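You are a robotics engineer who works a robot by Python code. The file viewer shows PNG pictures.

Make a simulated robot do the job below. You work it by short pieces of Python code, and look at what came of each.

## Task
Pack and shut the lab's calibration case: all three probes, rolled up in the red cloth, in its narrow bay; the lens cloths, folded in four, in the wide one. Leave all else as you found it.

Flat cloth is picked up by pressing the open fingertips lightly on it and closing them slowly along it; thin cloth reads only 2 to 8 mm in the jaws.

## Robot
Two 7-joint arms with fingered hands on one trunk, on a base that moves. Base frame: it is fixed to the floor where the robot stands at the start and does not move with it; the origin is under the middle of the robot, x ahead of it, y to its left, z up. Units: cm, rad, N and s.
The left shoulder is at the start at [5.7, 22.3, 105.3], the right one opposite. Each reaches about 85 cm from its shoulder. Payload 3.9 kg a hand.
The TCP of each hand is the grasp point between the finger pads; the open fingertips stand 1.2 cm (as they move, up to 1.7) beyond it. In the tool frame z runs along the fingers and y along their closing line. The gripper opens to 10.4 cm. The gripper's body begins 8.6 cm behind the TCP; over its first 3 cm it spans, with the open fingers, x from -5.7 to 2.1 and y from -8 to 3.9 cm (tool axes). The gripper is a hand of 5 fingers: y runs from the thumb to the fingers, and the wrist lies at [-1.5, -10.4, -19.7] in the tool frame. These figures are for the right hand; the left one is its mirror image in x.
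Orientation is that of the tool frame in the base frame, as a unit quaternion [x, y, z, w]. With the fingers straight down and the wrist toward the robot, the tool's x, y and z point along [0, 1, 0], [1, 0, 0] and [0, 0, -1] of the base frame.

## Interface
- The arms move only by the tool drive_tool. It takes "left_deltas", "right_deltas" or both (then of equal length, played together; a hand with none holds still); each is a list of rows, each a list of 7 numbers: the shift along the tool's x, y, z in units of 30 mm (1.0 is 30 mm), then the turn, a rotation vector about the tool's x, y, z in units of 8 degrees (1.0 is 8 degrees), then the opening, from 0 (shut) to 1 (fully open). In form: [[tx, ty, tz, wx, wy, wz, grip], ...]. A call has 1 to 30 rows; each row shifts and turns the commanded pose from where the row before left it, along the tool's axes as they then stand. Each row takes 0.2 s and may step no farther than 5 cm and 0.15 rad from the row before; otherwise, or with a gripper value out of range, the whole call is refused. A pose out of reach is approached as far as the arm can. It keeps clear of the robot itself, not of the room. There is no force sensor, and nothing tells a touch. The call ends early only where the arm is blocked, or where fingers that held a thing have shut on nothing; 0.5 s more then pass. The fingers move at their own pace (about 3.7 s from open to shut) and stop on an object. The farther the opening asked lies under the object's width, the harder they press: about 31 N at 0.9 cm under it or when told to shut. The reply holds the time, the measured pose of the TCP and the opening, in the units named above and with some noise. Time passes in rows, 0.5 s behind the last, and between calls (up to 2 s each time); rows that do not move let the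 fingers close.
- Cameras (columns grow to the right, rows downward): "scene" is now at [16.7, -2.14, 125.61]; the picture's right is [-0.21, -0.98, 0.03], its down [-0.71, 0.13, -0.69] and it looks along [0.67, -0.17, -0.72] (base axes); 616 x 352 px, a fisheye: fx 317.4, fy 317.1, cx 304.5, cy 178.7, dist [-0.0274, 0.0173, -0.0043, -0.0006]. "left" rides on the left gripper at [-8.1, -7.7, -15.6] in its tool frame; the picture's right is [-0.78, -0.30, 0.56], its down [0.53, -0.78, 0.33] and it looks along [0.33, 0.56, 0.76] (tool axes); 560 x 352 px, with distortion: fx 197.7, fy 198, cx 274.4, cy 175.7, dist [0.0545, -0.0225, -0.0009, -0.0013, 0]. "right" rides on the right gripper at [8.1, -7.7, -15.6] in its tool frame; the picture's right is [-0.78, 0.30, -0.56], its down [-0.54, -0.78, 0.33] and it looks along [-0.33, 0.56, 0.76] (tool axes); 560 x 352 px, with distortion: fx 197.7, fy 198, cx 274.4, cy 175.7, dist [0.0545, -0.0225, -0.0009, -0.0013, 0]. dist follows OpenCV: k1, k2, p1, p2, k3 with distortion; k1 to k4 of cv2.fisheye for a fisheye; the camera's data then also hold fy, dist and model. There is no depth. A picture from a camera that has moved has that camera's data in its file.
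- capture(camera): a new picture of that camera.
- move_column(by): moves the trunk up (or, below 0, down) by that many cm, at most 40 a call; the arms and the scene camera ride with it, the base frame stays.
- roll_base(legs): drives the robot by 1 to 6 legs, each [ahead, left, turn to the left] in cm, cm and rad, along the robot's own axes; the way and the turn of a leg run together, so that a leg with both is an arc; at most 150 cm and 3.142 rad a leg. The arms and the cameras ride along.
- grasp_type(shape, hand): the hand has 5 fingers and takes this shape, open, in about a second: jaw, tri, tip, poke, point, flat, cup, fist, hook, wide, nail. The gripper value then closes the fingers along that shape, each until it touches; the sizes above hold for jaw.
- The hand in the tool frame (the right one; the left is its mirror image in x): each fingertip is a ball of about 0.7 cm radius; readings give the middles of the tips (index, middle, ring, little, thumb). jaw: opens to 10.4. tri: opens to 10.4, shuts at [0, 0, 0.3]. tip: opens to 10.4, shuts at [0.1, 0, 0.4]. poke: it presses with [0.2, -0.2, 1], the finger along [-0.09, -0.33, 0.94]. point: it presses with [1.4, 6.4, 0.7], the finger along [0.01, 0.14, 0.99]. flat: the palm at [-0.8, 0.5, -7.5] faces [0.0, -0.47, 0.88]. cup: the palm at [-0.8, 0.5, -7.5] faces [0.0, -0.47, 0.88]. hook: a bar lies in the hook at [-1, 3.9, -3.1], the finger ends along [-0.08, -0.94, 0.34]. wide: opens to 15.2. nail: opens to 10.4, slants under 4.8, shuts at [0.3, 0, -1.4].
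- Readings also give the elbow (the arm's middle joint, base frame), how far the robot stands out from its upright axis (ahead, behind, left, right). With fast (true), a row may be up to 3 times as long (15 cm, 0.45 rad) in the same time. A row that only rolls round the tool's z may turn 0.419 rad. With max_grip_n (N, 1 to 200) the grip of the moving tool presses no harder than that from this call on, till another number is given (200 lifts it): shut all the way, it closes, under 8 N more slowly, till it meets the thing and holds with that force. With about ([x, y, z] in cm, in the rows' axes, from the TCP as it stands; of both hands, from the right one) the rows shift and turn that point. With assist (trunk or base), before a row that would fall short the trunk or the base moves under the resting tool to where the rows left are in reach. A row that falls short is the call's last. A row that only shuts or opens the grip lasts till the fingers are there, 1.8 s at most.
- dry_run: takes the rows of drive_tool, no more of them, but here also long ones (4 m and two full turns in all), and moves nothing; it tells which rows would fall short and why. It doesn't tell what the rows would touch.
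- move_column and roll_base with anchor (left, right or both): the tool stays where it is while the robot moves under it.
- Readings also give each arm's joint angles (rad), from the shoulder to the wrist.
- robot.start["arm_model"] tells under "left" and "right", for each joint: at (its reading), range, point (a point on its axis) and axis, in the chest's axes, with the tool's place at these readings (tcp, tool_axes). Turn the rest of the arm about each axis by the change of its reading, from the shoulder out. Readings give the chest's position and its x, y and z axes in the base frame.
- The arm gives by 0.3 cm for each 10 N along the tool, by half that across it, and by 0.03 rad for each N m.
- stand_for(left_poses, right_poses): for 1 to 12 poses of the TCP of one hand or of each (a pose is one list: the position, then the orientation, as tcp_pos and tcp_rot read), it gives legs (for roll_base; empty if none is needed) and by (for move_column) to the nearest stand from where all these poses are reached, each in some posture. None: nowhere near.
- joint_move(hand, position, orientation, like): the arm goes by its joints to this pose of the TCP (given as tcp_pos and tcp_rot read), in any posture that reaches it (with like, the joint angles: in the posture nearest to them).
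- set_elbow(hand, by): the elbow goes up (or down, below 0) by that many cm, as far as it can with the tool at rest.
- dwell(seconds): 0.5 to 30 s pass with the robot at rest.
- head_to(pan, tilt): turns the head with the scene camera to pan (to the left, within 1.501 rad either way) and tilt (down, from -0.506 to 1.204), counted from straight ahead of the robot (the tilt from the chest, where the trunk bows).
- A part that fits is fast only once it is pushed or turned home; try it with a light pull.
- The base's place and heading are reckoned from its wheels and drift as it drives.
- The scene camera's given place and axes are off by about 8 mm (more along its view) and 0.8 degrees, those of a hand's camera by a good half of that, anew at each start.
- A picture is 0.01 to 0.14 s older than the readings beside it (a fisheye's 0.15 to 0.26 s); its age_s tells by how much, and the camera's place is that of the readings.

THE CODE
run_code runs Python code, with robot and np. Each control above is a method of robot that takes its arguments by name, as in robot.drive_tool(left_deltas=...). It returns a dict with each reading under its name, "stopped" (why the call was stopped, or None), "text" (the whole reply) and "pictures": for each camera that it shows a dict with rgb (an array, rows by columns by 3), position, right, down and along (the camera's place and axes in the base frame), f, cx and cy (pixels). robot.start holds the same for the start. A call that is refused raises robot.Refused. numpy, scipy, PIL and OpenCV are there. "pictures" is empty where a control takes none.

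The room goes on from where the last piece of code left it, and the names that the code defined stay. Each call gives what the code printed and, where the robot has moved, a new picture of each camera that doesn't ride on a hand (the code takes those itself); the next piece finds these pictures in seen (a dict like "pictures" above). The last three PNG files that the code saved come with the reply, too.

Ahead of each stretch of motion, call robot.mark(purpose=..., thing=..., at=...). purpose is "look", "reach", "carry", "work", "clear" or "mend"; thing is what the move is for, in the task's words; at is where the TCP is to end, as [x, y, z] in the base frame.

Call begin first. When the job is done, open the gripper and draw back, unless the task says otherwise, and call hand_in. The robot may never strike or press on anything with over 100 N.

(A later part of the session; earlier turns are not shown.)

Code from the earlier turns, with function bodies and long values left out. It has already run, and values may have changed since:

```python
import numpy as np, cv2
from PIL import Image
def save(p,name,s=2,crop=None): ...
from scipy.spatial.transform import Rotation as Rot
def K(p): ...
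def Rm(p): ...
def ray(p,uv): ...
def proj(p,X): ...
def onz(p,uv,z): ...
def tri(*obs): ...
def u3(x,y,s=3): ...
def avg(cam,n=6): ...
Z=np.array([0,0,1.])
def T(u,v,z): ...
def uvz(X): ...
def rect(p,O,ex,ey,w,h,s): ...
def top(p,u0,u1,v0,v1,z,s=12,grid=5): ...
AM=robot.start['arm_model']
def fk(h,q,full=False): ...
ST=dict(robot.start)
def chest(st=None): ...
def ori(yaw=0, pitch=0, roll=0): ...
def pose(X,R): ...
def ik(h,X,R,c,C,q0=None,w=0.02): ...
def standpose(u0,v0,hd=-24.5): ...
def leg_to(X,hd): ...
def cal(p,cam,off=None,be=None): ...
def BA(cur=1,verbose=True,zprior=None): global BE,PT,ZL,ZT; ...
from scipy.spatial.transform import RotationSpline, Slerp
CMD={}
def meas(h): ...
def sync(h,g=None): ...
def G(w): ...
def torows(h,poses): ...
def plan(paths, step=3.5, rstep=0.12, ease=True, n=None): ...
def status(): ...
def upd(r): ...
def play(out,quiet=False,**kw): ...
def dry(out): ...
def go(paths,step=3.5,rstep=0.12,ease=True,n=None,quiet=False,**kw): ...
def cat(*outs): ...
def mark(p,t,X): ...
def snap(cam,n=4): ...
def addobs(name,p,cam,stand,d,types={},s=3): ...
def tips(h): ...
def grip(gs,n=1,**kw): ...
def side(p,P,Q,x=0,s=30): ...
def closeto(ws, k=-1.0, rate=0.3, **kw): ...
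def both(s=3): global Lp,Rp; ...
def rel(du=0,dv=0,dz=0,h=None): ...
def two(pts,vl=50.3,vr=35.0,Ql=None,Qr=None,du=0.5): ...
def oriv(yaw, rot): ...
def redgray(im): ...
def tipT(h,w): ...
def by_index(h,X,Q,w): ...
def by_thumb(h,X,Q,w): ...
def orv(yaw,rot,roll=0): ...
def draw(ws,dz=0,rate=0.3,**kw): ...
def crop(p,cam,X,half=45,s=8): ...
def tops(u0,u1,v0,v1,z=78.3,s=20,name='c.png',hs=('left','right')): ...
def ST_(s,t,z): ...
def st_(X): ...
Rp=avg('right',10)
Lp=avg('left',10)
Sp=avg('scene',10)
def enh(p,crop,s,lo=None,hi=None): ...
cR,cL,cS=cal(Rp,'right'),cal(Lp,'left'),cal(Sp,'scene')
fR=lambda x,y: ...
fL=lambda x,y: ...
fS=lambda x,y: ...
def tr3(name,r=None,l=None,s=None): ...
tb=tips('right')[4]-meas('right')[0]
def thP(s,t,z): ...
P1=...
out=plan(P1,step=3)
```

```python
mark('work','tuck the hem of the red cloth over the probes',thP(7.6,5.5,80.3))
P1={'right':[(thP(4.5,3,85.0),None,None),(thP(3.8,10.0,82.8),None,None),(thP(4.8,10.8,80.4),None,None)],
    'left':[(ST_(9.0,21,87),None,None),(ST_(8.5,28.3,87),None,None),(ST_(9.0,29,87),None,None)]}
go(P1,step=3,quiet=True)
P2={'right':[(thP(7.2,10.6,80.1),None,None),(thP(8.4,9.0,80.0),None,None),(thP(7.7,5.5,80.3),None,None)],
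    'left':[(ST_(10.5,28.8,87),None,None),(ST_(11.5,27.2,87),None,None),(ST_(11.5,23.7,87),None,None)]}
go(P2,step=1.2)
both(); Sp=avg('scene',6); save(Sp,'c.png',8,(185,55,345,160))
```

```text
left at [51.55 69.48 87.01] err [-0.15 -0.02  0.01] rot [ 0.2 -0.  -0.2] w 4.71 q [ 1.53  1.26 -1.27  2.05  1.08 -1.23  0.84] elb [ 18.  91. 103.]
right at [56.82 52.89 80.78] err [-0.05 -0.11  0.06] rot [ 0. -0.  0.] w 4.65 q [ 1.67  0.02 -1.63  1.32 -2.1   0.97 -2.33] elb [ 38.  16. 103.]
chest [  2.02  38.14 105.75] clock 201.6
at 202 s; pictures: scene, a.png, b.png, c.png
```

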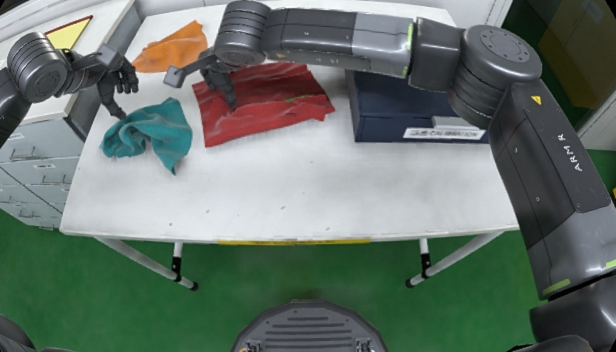

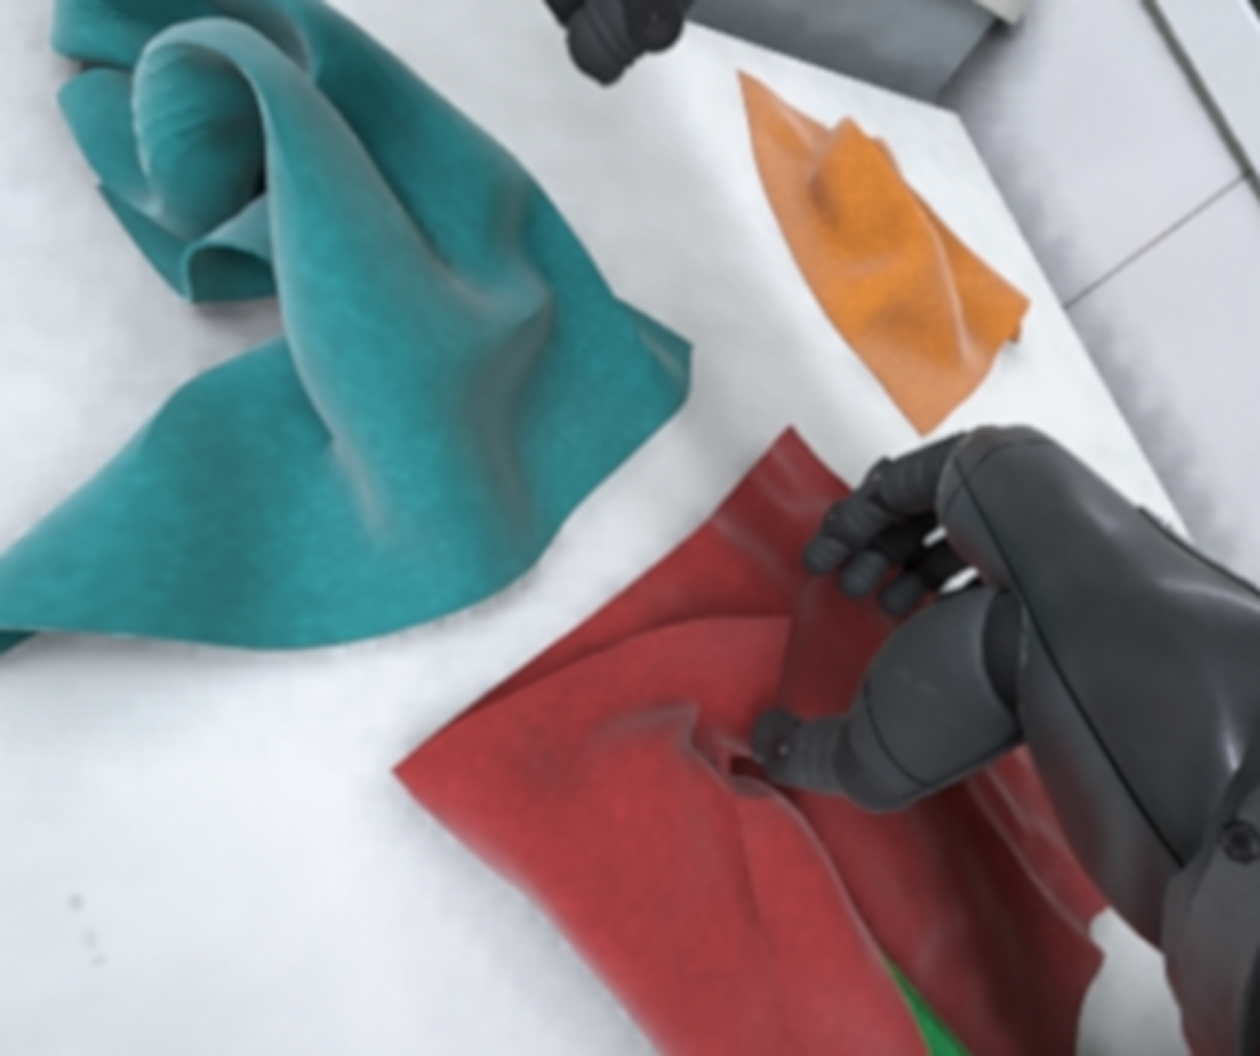

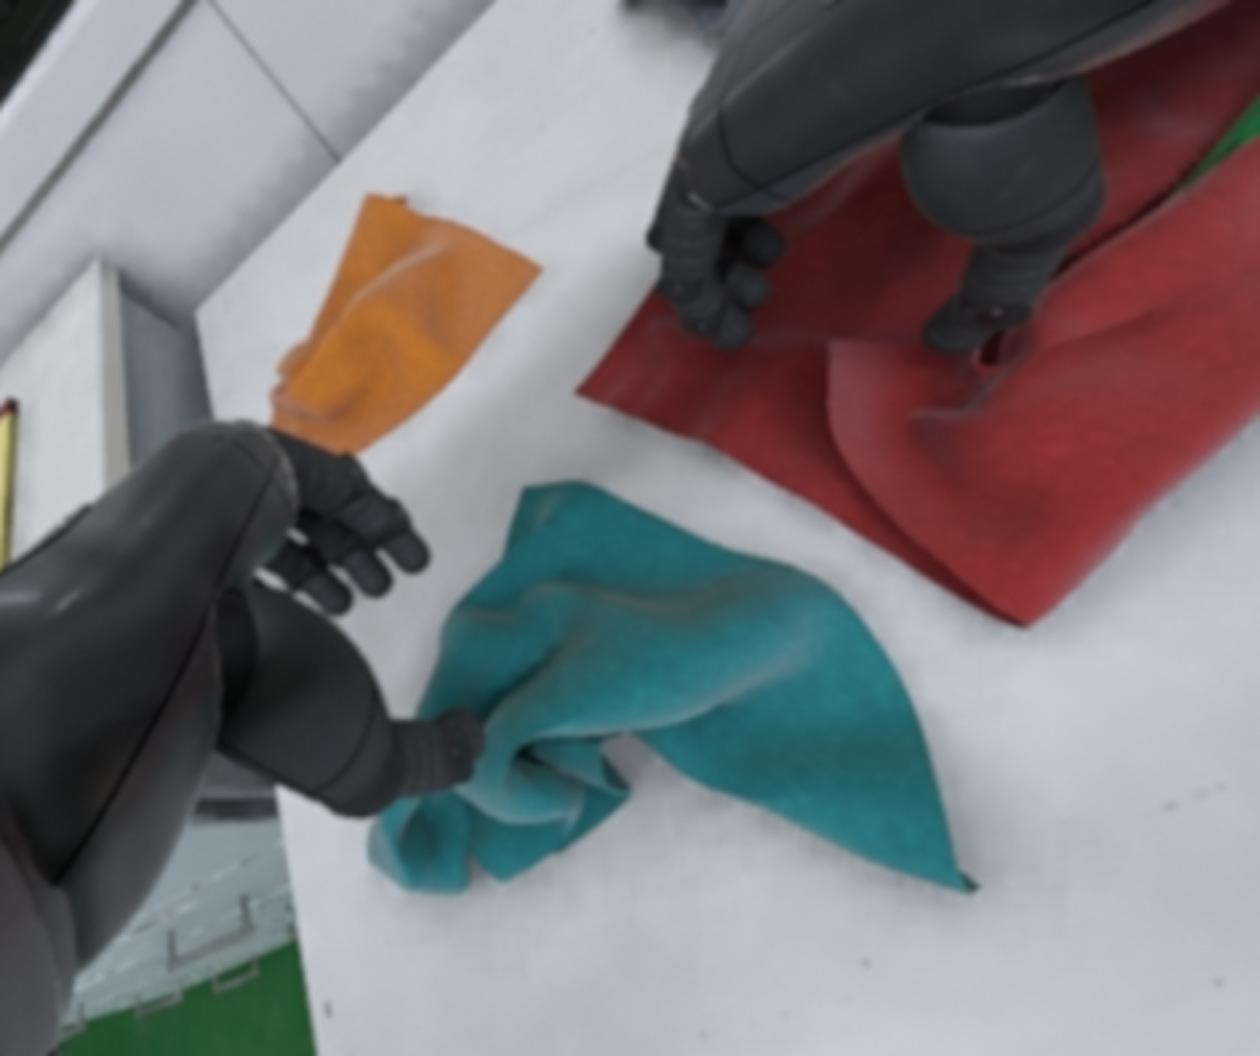

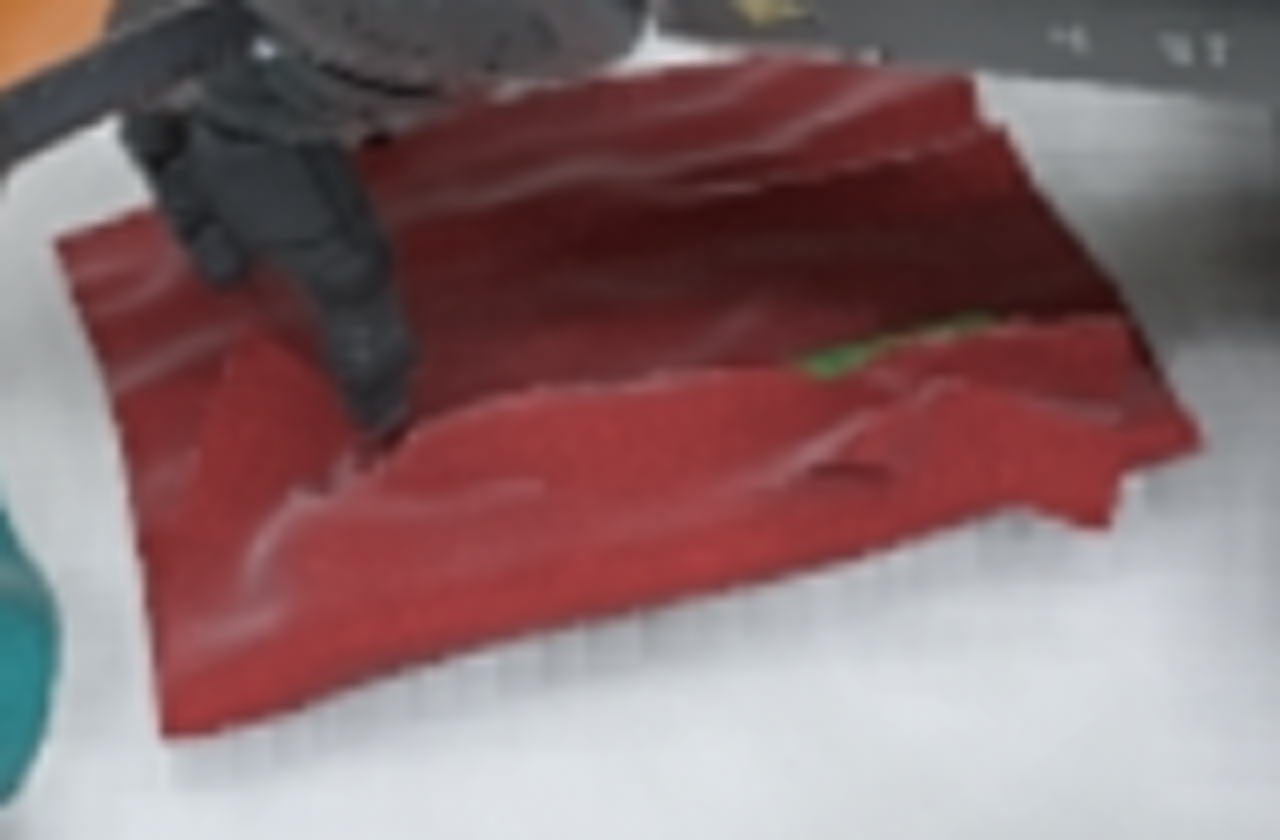

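```python
Rp=avg('right',10); Lp=avg('left',10); Sp=avg('scene',10)
Image.fromarray(enh(Rp,(170,190,340,352),7)).save('a.png'); Image.fromarray(enh(Lp,(400,50,560,200),7)).save('b.png')
Image.fromarray(enh(Sp,(195,80,305,155),11)).save('c.png')
print(st_(tips('right')).round(2))
```

```text
[[13.39  7.89 80.47]
 [13.9   6.15 80.49]
 [14.48  4.54 80.77]
 [14.99  3.17 82.12]
 [ 7.62  5.43 80.37]]
at 202 s; pictures: a.png, b.png, c.png
```

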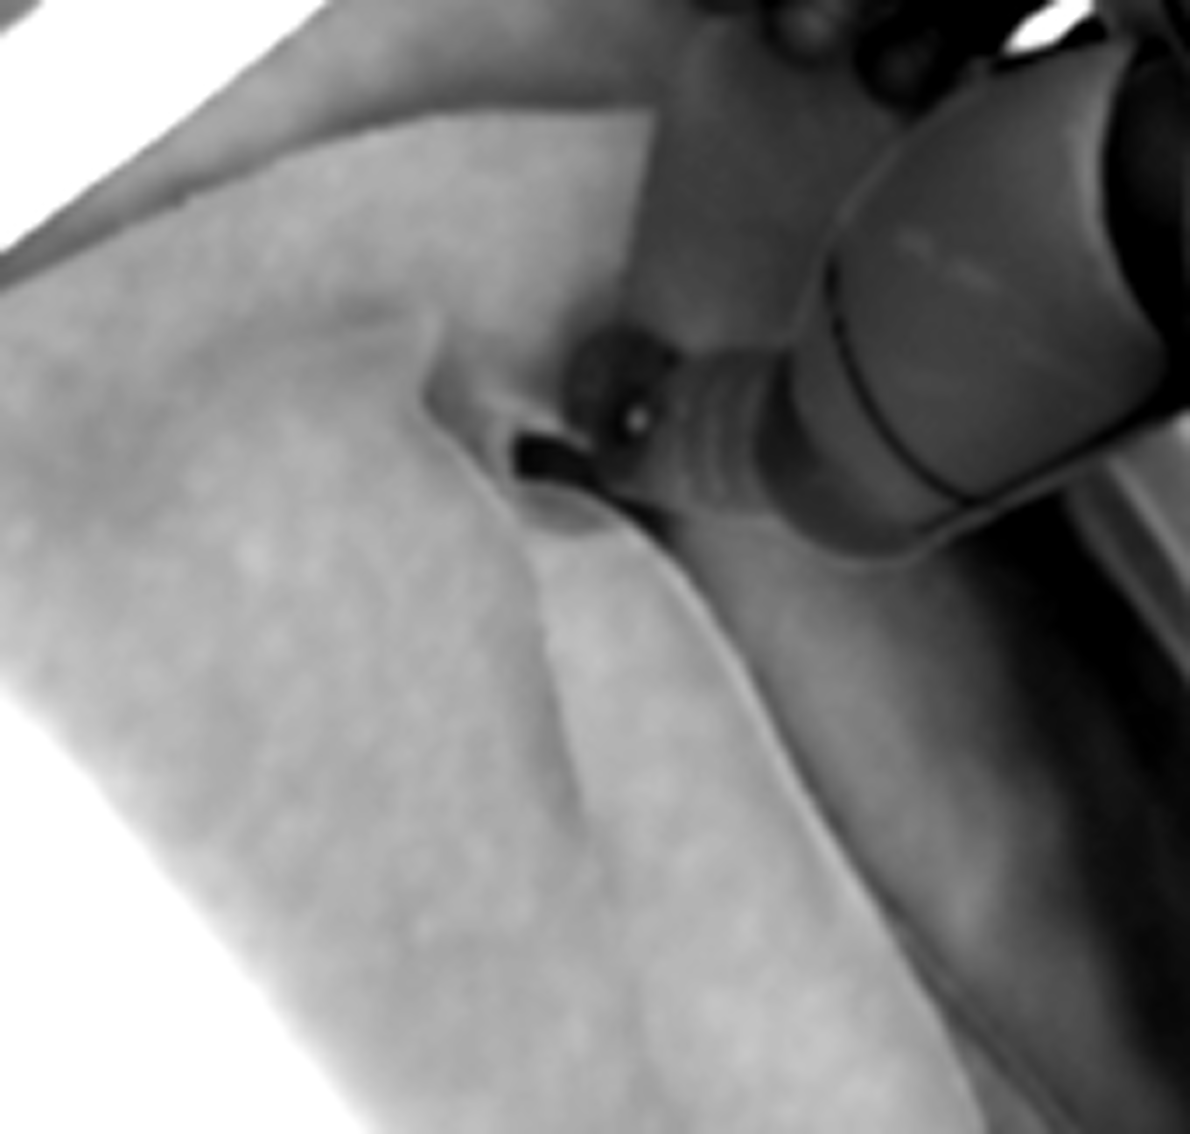

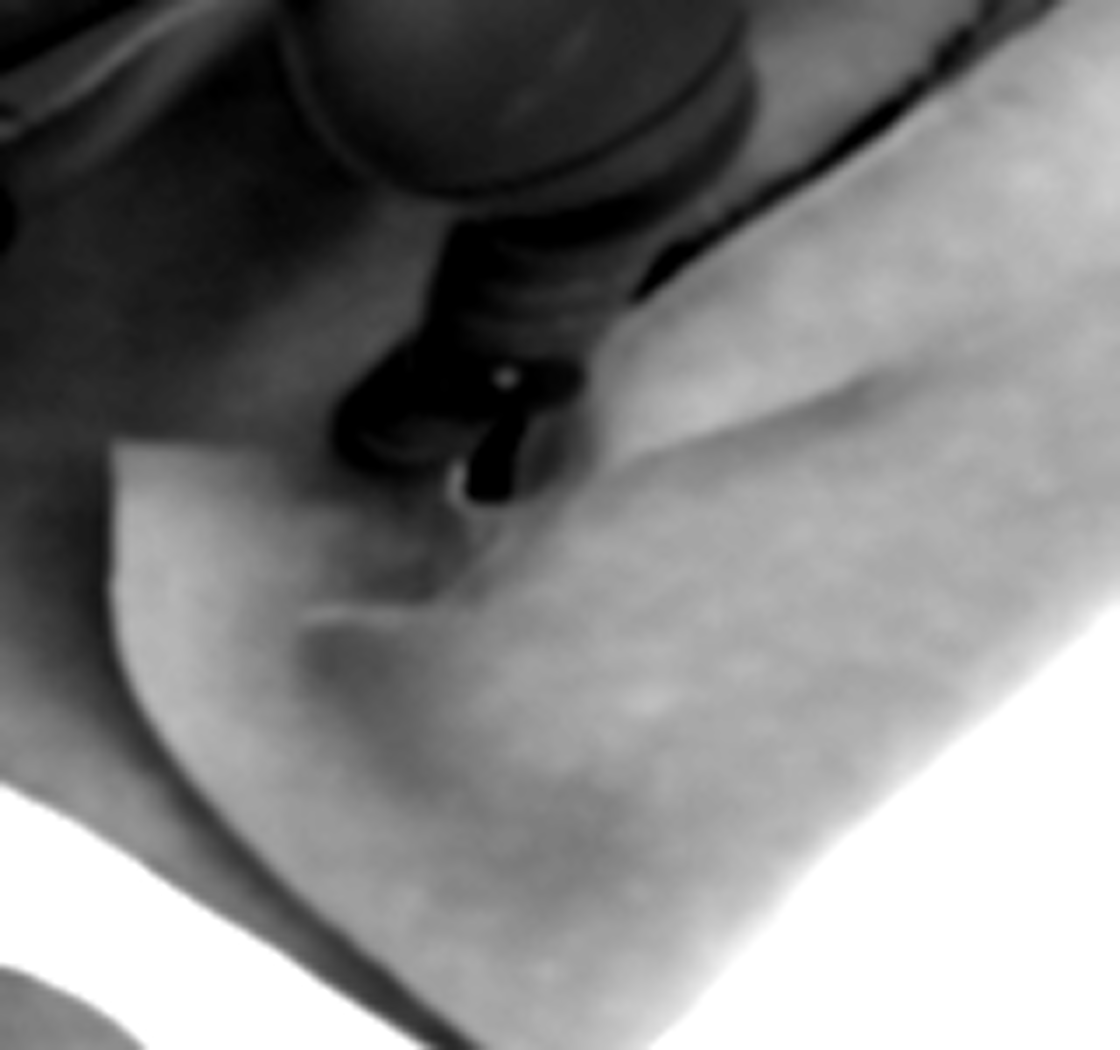

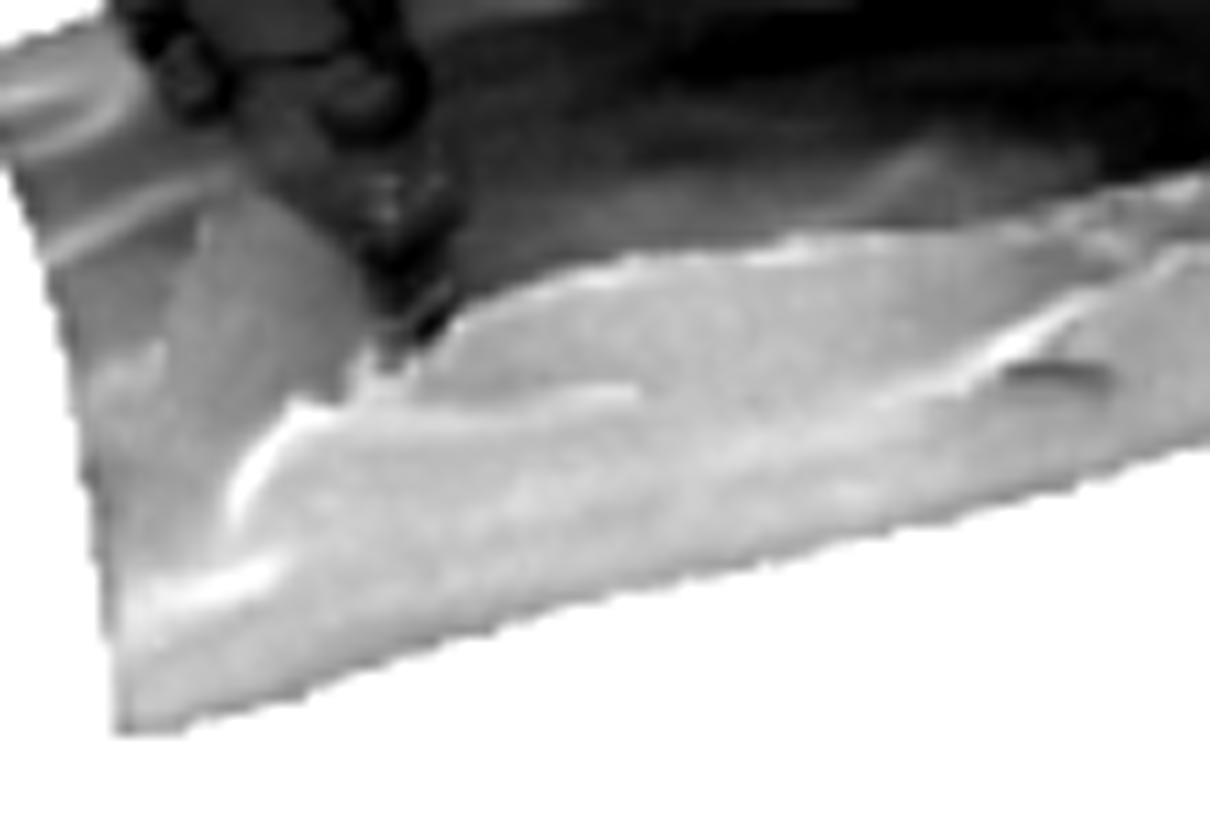

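```python
cR,cL,cS=cal(Rp,'right'),cal(Lp,'left'),cal(Sp,'scene')
fR=lambda x,y:(u3(x,y,7)[0]+170,u3(x,y,7)[1]+190)
fL=lambda x,y:(u3(x,y,7)[0]+400,u3(x,y,7)[1]+50)
fS=lambda x,y:(u3(x,y,11)[0]+195,u3(x,y,11)[1]+80)
tr3('corner',(657,105),(110,438),(225,178))
tr3('mouth',(513,445),(470,497),(365,355))
tr3('peak',(435,315),(305,615),(297,405))
tr3('edge1',(535,560),(600,480))
tr3('edge2',(585,830),(880,375),(640,392))
tr3('thumb',(620,385),(395,415))
def curve3(c1,f1,pts1,c2,f2,pts2):
    # match polyline 1 to polyline 2 by epipolar search
    P2=np.array(pts2,float); d=np.r_[0,np.cumsum(np.linalg.norm(np.diff(P2,axis=0),axis=1))]; s=np.linspace(0,d[-1],120)
    Q=np.c_[np.interp(s,d,P2[:,0]),np.interp(s,d,P2[:,1])]
    for q in pts1:
        best=min(((sum(tri((c1,f1(*q)),(c2,f2(*w)))[1]),i) for i,w in enumerate(Q)))
        X,e=tri((c1,f1(*q)),(c2,f2(*Q[best[1]]))); print(q,Q[best[1]].round(),st_(X).round(2),e)
curve3(cR,fR,[(535,560),(548,650),(565,750),(585,830)],cS,fS,[(330,410),(400,415),(480,410),(560,398),(640,392),(760,400),(880,400)])
curve3(cR,fR,[(600,495),(690,580),(780,740),(870,890),(940,1010)],cS,fS,[(410,375),(460,320),(560,280),(640,260),(800,243),(980,232)])
```

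```text
corner uvz [55.5  53.81 81.73] stz [ 9.7   7.65 81.73] [2.1, 0.4, 0.9]
mouth uvz [52.47 51.13 80.31] stz [ 5.94  6.17 80.31] [2.6, 1.4, 1.2]
peak uvz [52.99 52.78 78.52] stz [ 6.99  7.54 78.52] [2.6, 0.2, 1.2]
edge1 uvz [52.68 49.31 78.74] stz [ 5.51  4.39 78.74] [2.4, 2.2]
edge2 uvz [51.76 46.7  79.32] stz [ 3.76  2.25 79.32] [2.6, 3.9, 0.7]
thumb uvz [54.4  50.69 79.89] stz [ 7.6   5.1  79.89] [0.7, 0.7]
(535, 560) [542. 401.] [ 6.16  3.64 77.31] [0.0, 0.0]
(548, 650) [570. 397.] [ 5.13  3.24 78.36] [0.1, 0.0]
(565, 750) [607. 394.] [ 4.23  2.71 79.16] [0.1, 0.0]
(585, 830) [639. 392.] [ 3.64  2.23 79.65] [0.0, 0.0]
(600, 495) [476. 314.] [ 6.54  4.33 79.61] [0.1, 0.1]
(690, 580) [571. 277.] [ 6.58  2.61 79.67] [0.1, 0.0]
(780, 740) [686. 255.] [ 5.75  0.72 80.23] [0.0, 0.0]
(870, 890) [822. 242.] [ 5.31 -1.55 80.01] [0.0, 0.0]
(940, 1010) [939. 234.] [ 4.98 -3.5  79.68] [0.1, 0.0]
at 202 s; pictures: none, as the robot has not moved
```

```python
def pinchpose(h,delta,idx_st,w,z,pitch):
    yaw=20+delta if h=='right' else 20-delta
    Q=ori(yaw,pitch); P=by_index(h,ST_(idx_st[0],idx_st[1],78.5),Q,w); P[2]=z
    return P,Q
W0=4.4
for dl in (70,60):
    PR,QR=pinchpose('right',dl,(16.6,-5.9),W0,78.87,2); PL,QL=pinchpose('left',dl,(17.6,5.6),W0,78.87,0.7)
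    for h,P_,Q_ in(('right',PR,QR),('left',PL,QL)):
        print(h,uvz(P_).round(1),st_(P_).round(1),'thumb',st_(P_+Q_@tipT(h,W0)[1]).round(1))
    P={'right':[(thP(7.8,8.0,82.0),None,None),(ST_(12,3,87),ori(50,2),G(W0)),(PR+Z*5,QR,None),(PR,None,None),(PR+QR[:,1]*2.2,None,0)],
       'left':[(ST_(11.5,25,87),None,None),(ST_(13,20,87),ori(-15,0.7),G(W0)),(PL+Z*5,QL,None),(PL,None,None),(PL+QL[:,1]*2.2,None,0)]}
    out=plan(P,step=3.5); dry(out)
```

```text
right [67.2 40.5 78.9] [16.2 -8.8 78.9] thumb [ 15.1 -11.6  78.5]
left [62.2 57.2 78.9] [17.2  8.5 78.9] thumb [16.1 11.3 78.5]
DRY 14 right hand would fall short: row 6, 7, 8, 9, 10, 11, 14 (row 6: joint 7 at its end (1 is at the shoulder); short by 2.1 cm and 0.087 rad; the last pose is in reach with the trunk moved by -15.0 cm; with assist the robot looks for a place from which the rows are in reach)
left fingertips at the last pose, as now bent (base frame): [[81.1, 21.0, 78.5], [82.7, 21.5, 78.5], [84.4, 21.8, 78.9], [85.8, 22.1, 80.1], [80.0, 27.3, 78.5]]
right fingertips at the last pose, as now bent (base frame): [[79.5, 14.0, 78.8], [81.0, 13.3, 78.8], [82.6, 12.7, 79.1], [84.0, 12.1, 80.4], [77.4, 8.0, 78.6]]
right [66.7 40.5 78.9] [15.7 -8.7 78.9] thumb [ 14.2 -11.3  78.5]
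left [61.8 56.9 78.9] [16.7  8.4 78.9] thumb [15.2 11.  78.5]
DRY 12 right hand would fall short: row 6, 7, 8, 9, 12 (row 6: joint 7 at its end (1 is at the shoulder); short by 3.8 cm and 0.122 rad; another posture of the arm reaches the last pose; with assist the robot looks for a place from which the rows are in reach)
left fingertips at the last pose, as now bent (base frame): [[81.4, 21.1, 78.5], [83.0, 21.9, 78.5], [84.5, 22.5, 78.9], [85.9, 23.1, 80.1], [79.4, 27.1, 78.5]]
right fingertips at the last pose, as now bent (base frame): [[79.9, 13.8, 78.8], [81.3, 12.8, 78.8], [82.7, 11.9, 79.1], [84.0, 11.1, 80.4], [76.8, 8.3, 78.6]]
at 202 s; pictures: scene
```

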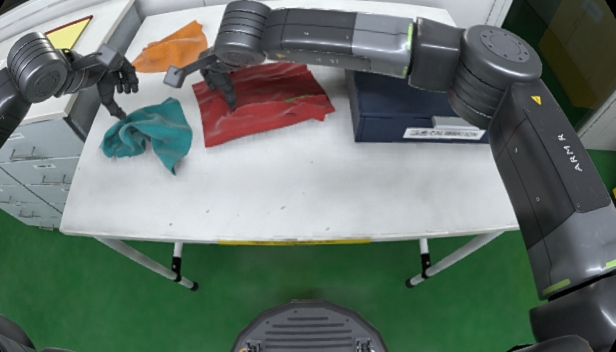

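```python
am=robot.start['arm_model']
for h in am: print(h,np.round(am[h]['range'],2).tolist())
c_now,C_now=chest()
def trace(h,poses,du=0,dv=0,dz=0,q0=None,pr=True,sub=3):
    c=c_now+T(du,dv,dz); q=np.array(ST[h+'_joint angles']) if q0 is None else np.array(q0); lo,hi=np.array(AM[h]['range']).T; worst=0; mm=9
    for i in range(len(poses)):
        if i==0: seq=[poses[0]]
        else:
            sl_=Slerp([0,1],Rot.from_matrix([poses[i-1][1],poses[i][1]])); seq=[(poses[i-1][0]*(1-a)+poses[i][0]*a,sl_(a).as_matrix()) for a in np.arange(1,sub+1)/sub]
        for X,R in seq:
            q,e=ik(h,X,R,c,C_now,q,w=0.2); worst=max(worst,e); mm=min(mm,np.minimum(q-lo,hi-q).min())
        if pr: print('  ',h,uvz(poses[i][0]).round(0),q.round(2),'err %.2f'%e)
    return round(worst,2),round(mm,2)
PR,QR=pinchpose('right',70,(16.6,-5.9),W0,78.87,2); PL,QL=pinchpose('left',70,(17.6,5.6),W0,78.87,0.7)
for du,dv in((0,0),(6,0),(10,0),(8,-8),(8,8)):
    print(du,dv)
    pr=[(CMD['right'][0]+T(du,dv,0),CMD['right'][1]),(PR+Z*6,QR),(PR,QR),(ST_(8,-6.7,89),QR),(ST_(-3,-6.7,80),QR)]
    pl=[(CMD['left'][0]+T(du,dv,0),CMD['left'][1]),(PL+Z*6,QL),(PL,QL),(ST_(8,6.4,89),QL),(ST_(-3,6.4,80),QL)]
    print(trace('right',pr,du,dv),trace('left',pl,du,dv))
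```

```text
left [[-1.15, 2.97], [-0.4, 2.57], [-2.57, 2.57], [0.03, 2.51], [-2.86, 2.86], [-2.01, 2.01], [-3.0, 3.0]]
right [[-1.15, 2.97], [-0.4, 2.57], [-2.57, 2.57], [0.03, 2.51], [-2.86, 2.86], [-2.01, 2.01], [-3.0, 3.0]]
0 0
   right [57. 53. 81.] [ 1.66  0.02 -1.63  1.3  -2.09  0.96 -2.34] err 0.00
   right [67. 41. 85.] [ 1.89 -0.05 -2.56  0.5  -2.85 -1.11 -1.58] err 3.46
   right [67. 41. 79.] [ 1.79 -0.05 -2.56  0.49 -2.85 -1.04 -1.65] err 3.53
   right [59. 40. 89.] [ 2.23  0.08 -2.56  1.13 -2.85 -0.87 -1.57] err 2.09
   right [48. 36. 80.] [ 2.24  0.28 -2.56  1.69 -2.85 -0.43 -1.78] err 1.75
   left [52. 70. 87.] [ 1.53  1.25 -1.28  2.03  1.08 -1.23  0.84] err 0.00
   left [62. 57. 85.] [ 1.51  0.77 -1.22  1.4   1.56 -1.1  -0.3 ] err 0.00
   left [62. 57. 79.] [ 1.41  0.76 -1.25  1.38  1.53 -0.99 -0.35] err 0.00
   left [54. 52. 89.] [ 1.56  0.84 -1.22  1.78  1.46 -1.15  0.05] err 0.00
   left [44. 48. 80.] [ 1.35  0.92 -1.31  2.18  1.1  -1.05  0.41] err 0.00
(np.float64(6.3), np.float64(0.01)) (np.float64(0.0), np.float64(0.34))
6 0
   right [63. 53. 81.] [ 1.66  0.02 -1.63  1.3  -2.09  0.96 -2.34] err 0.00
   right [67. 41. 85.] [ 2.09  0.04 -2.56  0.98 -2.85 -0.88 -1.6 ] err 2.31
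   right [67. 41. 79.] [ 1.97  0.03 -2.56  0.95 -2.85 -0.81 -1.68] err 2.28
   right [59. 40. 89.] [ 2.37  0.13 -2.56  1.45 -2.85 -0.7  -1.56] err 1.26
   right [48. 36. 80.] [ 2.31  0.3  -2.56  1.92 -2.85 -0.27 -1.77] err 1.08
   left [58. 70. 87.] [ 1.53  1.25 -1.28  2.03  1.08 -1.23  0.84] err 0.00
   left [62. 57. 85.] [ 1.49  0.92 -1.25  1.69  1.52 -1.06 -0.14] err 0.00
   left [62. 57. 79.] [ 1.39  0.92 -1.29  1.67  1.47 -0.94 -0.18] err 0.00
   left [54. 52. 89.] [ 1.56  0.96 -1.23  2.03  1.43 -1.14  0.2 ] err 0.00
   left [44. 48. 80.] [ 1.33  0.99 -1.34  2.39  0.99 -1.08  0.57] err 0.00
(np.float64(4.82), np.float64(0.01)) (np.float64(0.0), np.float64(0.12))
10 0
   right [67. 53. 81.] [ 1.66  0.02 -1.63  1.3  -2.09  0.96 -2.34] err 0.00
   right [67. 41. 85.] [ 2.26  0.22 -2.42  1.72 -1.57  0.05 -2.99] err 8.56
   right [67. 41. 79.] [ 2.07  0.07 -2.56  1.19 -2.85 -0.68 -1.68] err 1.66
   right [59. 40. 89.] [ 2.45  0.14 -2.56  1.62 -2.85 -0.61 -1.54] err 0.60
   right [48. 36. 80.] [ 2.36  0.31 -2.56  2.06 -2.85 -0.18 -1.75] err 0.47
   left [62. 70. 87.] [ 1.53  1.25 -1.28  2.03  1.08 -1.23  0.84] err 0.00
   left [62. 57. 85.] [ 1.49  1.02 -1.26  1.86  1.5  -1.04 -0.05] err 0.00
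   left [62. 57. 79.] [ 1.38  1.01 -1.32  1.84  1.42 -0.92 -0.07] err 0.00
   left [54. 52. 89.] [ 1.56  1.03 -1.24  2.18  1.42 -1.14  0.3 ] err 0.00
   left [44. 48. 80.] [ 1.31  1.02 -1.36  2.5   0.94 -1.11  0.65] err 0.43
(np.float64(8.56), np.float64(0.01)) (np.float64(0.43), np.float64(0.01))
8 -8
   right [65. 45. 81.] [ 1.66  0.02 -1.63  1.3  -2.09  0.96 -2.34] err 0.00
   right [67. 41. 85.] [ 2.09  0.12 -2.18  1.52 -1.57  0.27 -2.99] err 8.81
   right [67. 41. 79.] [ 2.05  0.04 -2.34  1.46 -1.57  0.1  -2.99] err 8.17
   right [59. 40. 89.] [ 2.05  0.27 -1.89  1.73 -1.57  0.58 -2.99] err 6.42
   right [48. 36. 80.] [ 2.15  0.26 -2.24  1.97 -1.57  0.24 -2.99] err 2.09
   left [60. 62. 87.] [ 1.53  1.25 -1.28  2.03  1.08 -1.23  0.84] err 0.00
   left [62. 57. 85.] [ 1.45  1.11 -1.21  1.7   1.67 -1.06 -0.35] err 0.00
   left [62. 57. 79.] [ 1.35  1.1  -1.25  1.68  1.63 -0.93 -0.39] err 0.00
   left [54. 52. 89.] [ 1.51  1.21 -1.18  2.06  1.59 -1.11 -0.02] err 0.00
   left [44. 48. 80.] [ 1.28  1.33 -1.31  2.45  1.16 -0.9   0.32] err 0.00
(np.float64(8.81), np.float64(0.01)) (np.float64(0.0), np.float64(0.07))
8 8
   right [65. 61. 81.] [ 1.66  0.02 -1.63  1.3  -2.09  0.96 -2.34] err 0.00
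   right [67. 41. 85.] [ 2.14  0.26 -2.56  1.18 -2.85 -0.86 -1.75] err 3.52
   right [67. 41. 79.] [ 2.03  0.25 -2.56  1.16 -2.85 -0.78 -1.82] err 3.14
   right [59. 40. 89.] [ 2.37  0.4  -2.56  1.62 -2.85 -0.66 -1.74] err 4.20
   right [48. 36. 80.] [ 2.24  0.65 -2.56  2.1  -2.85 -0.14 -2.05] err 5.25
   left [60. 78. 87.] [ 1.53  1.25 -1.28  2.03  1.08 -1.23  0.84] err 0.00
   left [62. 57. 85.] [ 1.52  0.79 -1.3   1.79  1.37 -1.06  0.13] err 0.00
   left [62. 57. 79.] [ 1.42  0.79 -1.35  1.77  1.28 -0.95  0.11] err 0.00
   left [54. 52. 89.] [ 1.6   0.76 -1.28  2.08  1.28 -1.19  0.47] err 0.00
   left [44. 48. 80.] [ 1.37  0.69 -1.43  2.38  0.84 -1.25  0.84] err 0.00
(np.float64(5.25), np.float64(0.01)) (np.float64(0.0), np.float64(0.13))
at 202 s; pictures: none, as the robot has not moved
```

```python
for du,dv in((0,0),(4,0),(6,0)):
    print(du,dv)
    pr=[(PR+Z*13,QR),(PR+Z*6,QR),(PR,QR),(ST_(8,-6.7,89),QR),(ST_(-3,-6.7,80),QR)]
    print(trace('right',pr,du,dv,q0=[1.6,0.4,-1.4,1.2,1.4,-1.0,-0.2]))
# joint-space path of the flip, straight interpolation
c=c_now; qa,_=ik('right',ST_(9,6,92),ori(45,2),c,C_now,None,0.2); qb,_=ik('right',PR+Z*12,QR,c,C_now,[1.6,0.4,-1.4,1.2,1.4,-1.0,-0.2],0.2)
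print(qa,qb)
for a in np.linspace(0,1,9):
    p,R=fk('right',qa*(1-a)+qb*a); X=c+C_now@p; Rw=C_now@R; print(round(a,2),uvz(X).round(0),'z axis',uvz(Rw[:,2]).round(2),'cam',uvz(X+Rw@np.array([8.1,-7.7,-15.6])).round(0))
```

```text
0 0
   right [67. 41. 92.] [ 1.8  -0.16 -1.09  0.13  1.76 -1.45 -1.29] err 1.18
   right [67. 41. 85.] [ 1.69 -0.17 -1.11  0.13  1.77 -1.38 -1.36] err 1.00
   right [67. 41. 79.] [ 1.6  -0.17 -1.14  0.13  1.78 -1.29 -1.42] err 1.25
   right [59. 40. 89.] [ 1.6   0.23 -1.16  1.06  1.75 -1.34 -0.81] err 0.00
   right [48. 36. 80.] [ 1.36  0.54 -1.23  1.65  1.63 -1.15 -0.6 ] err 0.00
(np.float64(1.25), np.float64(0.09))
4 0
   right [67. 41. 92.] [ 1.71  0.05 -1.13  0.65  1.78 -1.43 -1.  ] err 0.01
   right [67. 41. 85.] [ 1.59  0.06 -1.16  0.68  1.75 -1.34 -1.05] err 0.00
   right [67. 41. 79.] [ 1.5   0.05 -1.18  0.63  1.73 -1.27 -1.13] err 0.00
   right [59. 40. 89.] [ 1.56  0.32 -1.16  1.31  1.72 -1.31 -0.66] err 0.00
   right [48. 36. 80.] [ 1.33  0.6  -1.23  1.82  1.57 -1.13 -0.49] err 0.00
(np.float64(0.01), np.float64(0.45))
6 0
   right [67. 41. 92.] [ 1.68  0.13 -1.16  0.85  1.78 -1.4  -0.89] err 0.01
   right [67. 41. 85.] [ 1.56  0.15 -1.19  0.88  1.75 -1.31 -0.95] err 0.00
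   right [67. 41. 79.] [ 1.47  0.13 -1.21  0.84  1.73 -1.24 -1.02] err 0.00
   right [59. 40. 89.] [ 1.56  0.36 -1.19  1.42  1.72 -1.28 -0.6 ] err 0.00
   right [48. 36. 80.] [ 1.34  0.63 -1.26  1.9   1.55 -1.1  -0.43] err 0.00
(np.float64(0.01), np.float64(0.53))
[ 1.82  0.08 -1.48  1.37 -1.86  1.08 -2.57] [ 1.79 -0.16 -1.08  0.13  1.75 -1.45 -1.29]
0.0 [55. 52. 92.] z axis [ 0.02  0.02 -1.  ] cam [ 44.  52. 107.]
0.12 [53. 60. 99.] z axis [-0.32  0.56 -0.76] cam [ 48.  52. 116.]
0.25 [ 57.  63. 112.] z axis [-0.37  0.91 -0.16] cam [ 56.  48. 122.]
0.38 [ 67.  59. 122.] z axis [-0.05  0.88  0.48] cam [ 64.  40. 123.]
0.5 [ 78.  49. 123.] z axis [0.47 0.47 0.75] cam [ 69.  33. 118.]
0.62 [ 85.  38. 115.] z axis [ 0.88 -0.06  0.48] cam [ 69.  29. 110.]
0.75 [ 84.  33. 103.] z axis [ 0.91 -0.37 -0.16] cam [ 66.  29. 104.]
0.88 [77. 35. 93.] z axis [ 0.57 -0.3  -0.76] cam [ 61.  31. 103.]
1.0 [66. 40. 91.] z axis [ 0.04  0.04 -1.  ] cam [ 58.  32. 106.]
at 202 s; pictures: none, as the robot has not moved
```

```python
mark('clear','red cloth',T(54,49,95))
P={'right':[(thP(7.9,7.6,80.5),None,None),(thP(7.6,9.3,82.0),None,None),(thP(7.0,8.0,86),None,None),(T(54,48,95),ori(45,2),G(W0))]}
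go(P,step=3.0)
Sp=avg('scene',4); save(Sp,'c.png',8,(185,55,345,160))
Xe=PR+T(-6,0,0); Xe[2]=95
qb,e=ik('right',Xe,QR,*chest(),[1.6,0.4,-1.3,1.0,1.6,-1.3,-0.8],0.2); print(qb,e)
```

```text
left at [51.53 69.42 86.96] err [-0.17 -0.08 -0.04] rot [ 0.2 -0.  -0.2] w 4.71 q [ 1.53  1.26 -1.27  2.04  1.08 -1.23  0.84] elb [ 18.  91. 103.]
right at [53.87 47.82 95.04] err [-0.13 -0.18  0.04] rot [ 0.1 -0.3 -0.2] w 4.36 q [ 1.87  0.21 -1.46  1.53 -1.81  1.13 -2.54] elb [ 38.  10. 110.]
chest [  1.99  38.08 105.75] clock 203.7
[ 1.74  0.11 -1.15  0.81  1.81 -1.44 -0.88] 0.002683124249805999
at 204 s; pictures: scene, c.png
```

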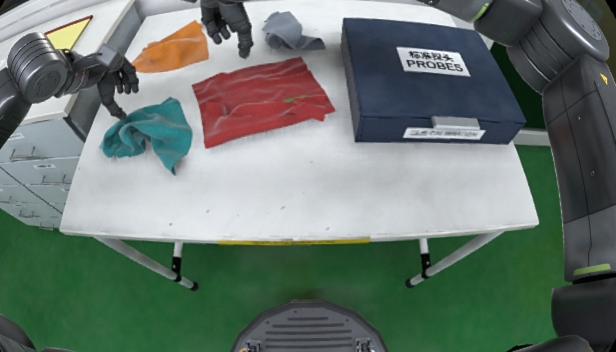

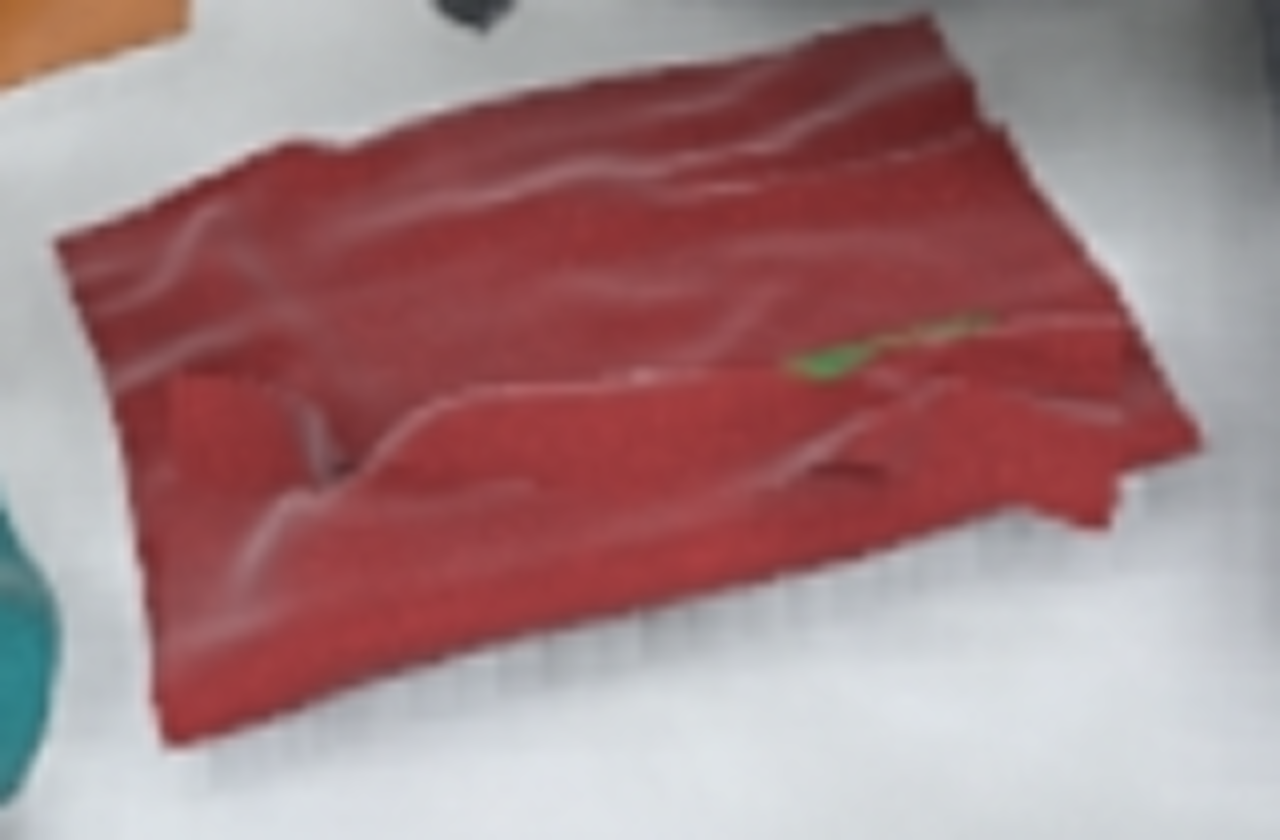

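```python
mark('reach','far right corner of the red cloth',Xe)
try:
    r=robot.joint_move(hand='right',position=[float(x) for x in Xe],orientation=[float(x) for x in Rot.from_matrix(QR).as_quat()],like=[float(x) for x in qb])
    upd(r); print(r['stopped']); CMD['right']=[Xe.copy(),QR.copy(),G(W0)]; status()
except robot.Refused as e: print('REFUSED',e)
```

```text
None
left at [51.57 69.43 86.98] err [-0.13 -0.08 -0.02] rot [ 0.2 -0.  -0.2] w 4.71 q [ 1.53  1.26 -1.28  2.04  1.08 -1.23  0.84] elb [ 18.  91. 103.]
right at [61.29 40.56 94.97] err [ 0.07  0.04 -0.03] rot [-0.2  0.   0.1] w 4.34 q [ 1.74  0.11 -1.15  0.81  1.8  -1.44 -0.88] elb [ 38.  13. 106.]
chest [  2.    38.1  105.84] clock 209.3
at 209 s; pictures: scene
```

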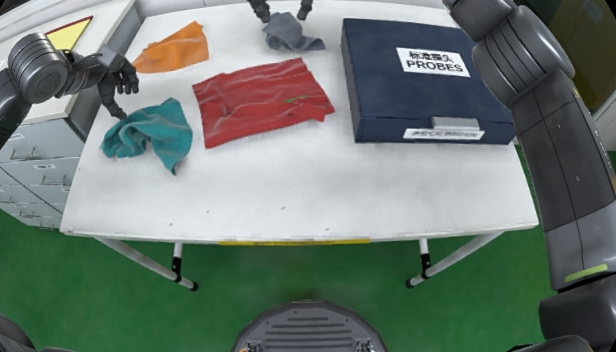

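```python
def rollto(u0,v0,hd=None,**kw):
    hd=np.radians(-24.5) if hd is None else hd
    r=robot.roll_base(legs=[leg_to(T(u0,v0,0),hd)],**kw); upd(r); print('roll',r['stopped'],uvz(np.r_[ST['robot x, y, heading'][:2],0]).round(2),ST['robot x, y, heading'][2])
    for h in('left','right'): sync(h)
    return r
print(uvz(np.r_[ST['robot x, y, heading'][:2],0]),ST['robot x, y, heading'])
mark('reach','far corners of the red cloth',PR)
b0=uvz(np.r_[ST['robot x, y, heading'][:2],0])
rollto(b0[0]+6,b0[1],ST['robot x, y, heading'][2])
P={'right':[(PR+Z*5.5+T(-0.5,0,0),QR,G(W0))],'left':[(PL+Z*5.5+T(-0.5,0,0),QL,G(W0))]}
out=plan(P,step=3,rstep=0.13); o=dry(out)
if 'every row' in o['text']: play(out)
both(); tops(50,80,28,68,z=78.3,s=16)
```

```text
[-0.08 37.98  0.  ] [15.68, 34.59, -0.442]
roll None [ 6.03 38.25  0.  ] -0.44
DRY 9 every row is in reach
left fingertips at the last pose, as now bent (base frame): [[80.2, 23.3, 84.0], [81.8, 23.8, 84.0], [83.5, 24.1, 84.4], [85.0, 24.4, 85.6], [79.2, 29.6, 84.0]]
right fingertips at the last pose, as now bent (base frame): [[78.2, 12.1, 84.1], [79.7, 11.4, 84.1], [81.3, 10.8, 84.4], [82.7, 10.3, 85.7], [76.3, 6.5, 83.9]]
left at [61.81 57.19 84.38] err [ 0.09 -0.    0.01] rot [-0.1  0.2 -0.1] w 4.49 q [ 1.5   0.94 -1.28  1.71  1.53 -1.03 -0.14] elb [ 33.  85. 101.]
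right at [66.78 40.52 84.32] err [ 0.06 -0.   -0.05] rot [-0.2  0.   0.2] w 4.34 q [ 1.53  0.16 -1.16  0.92  1.71 -1.31 -0.92] elb [ 44.  12. 100.]
chest [  8.03  38.11 105.94] clock 213.2
at 213 s; pictures: scene, a.png, b.png, c.png
```

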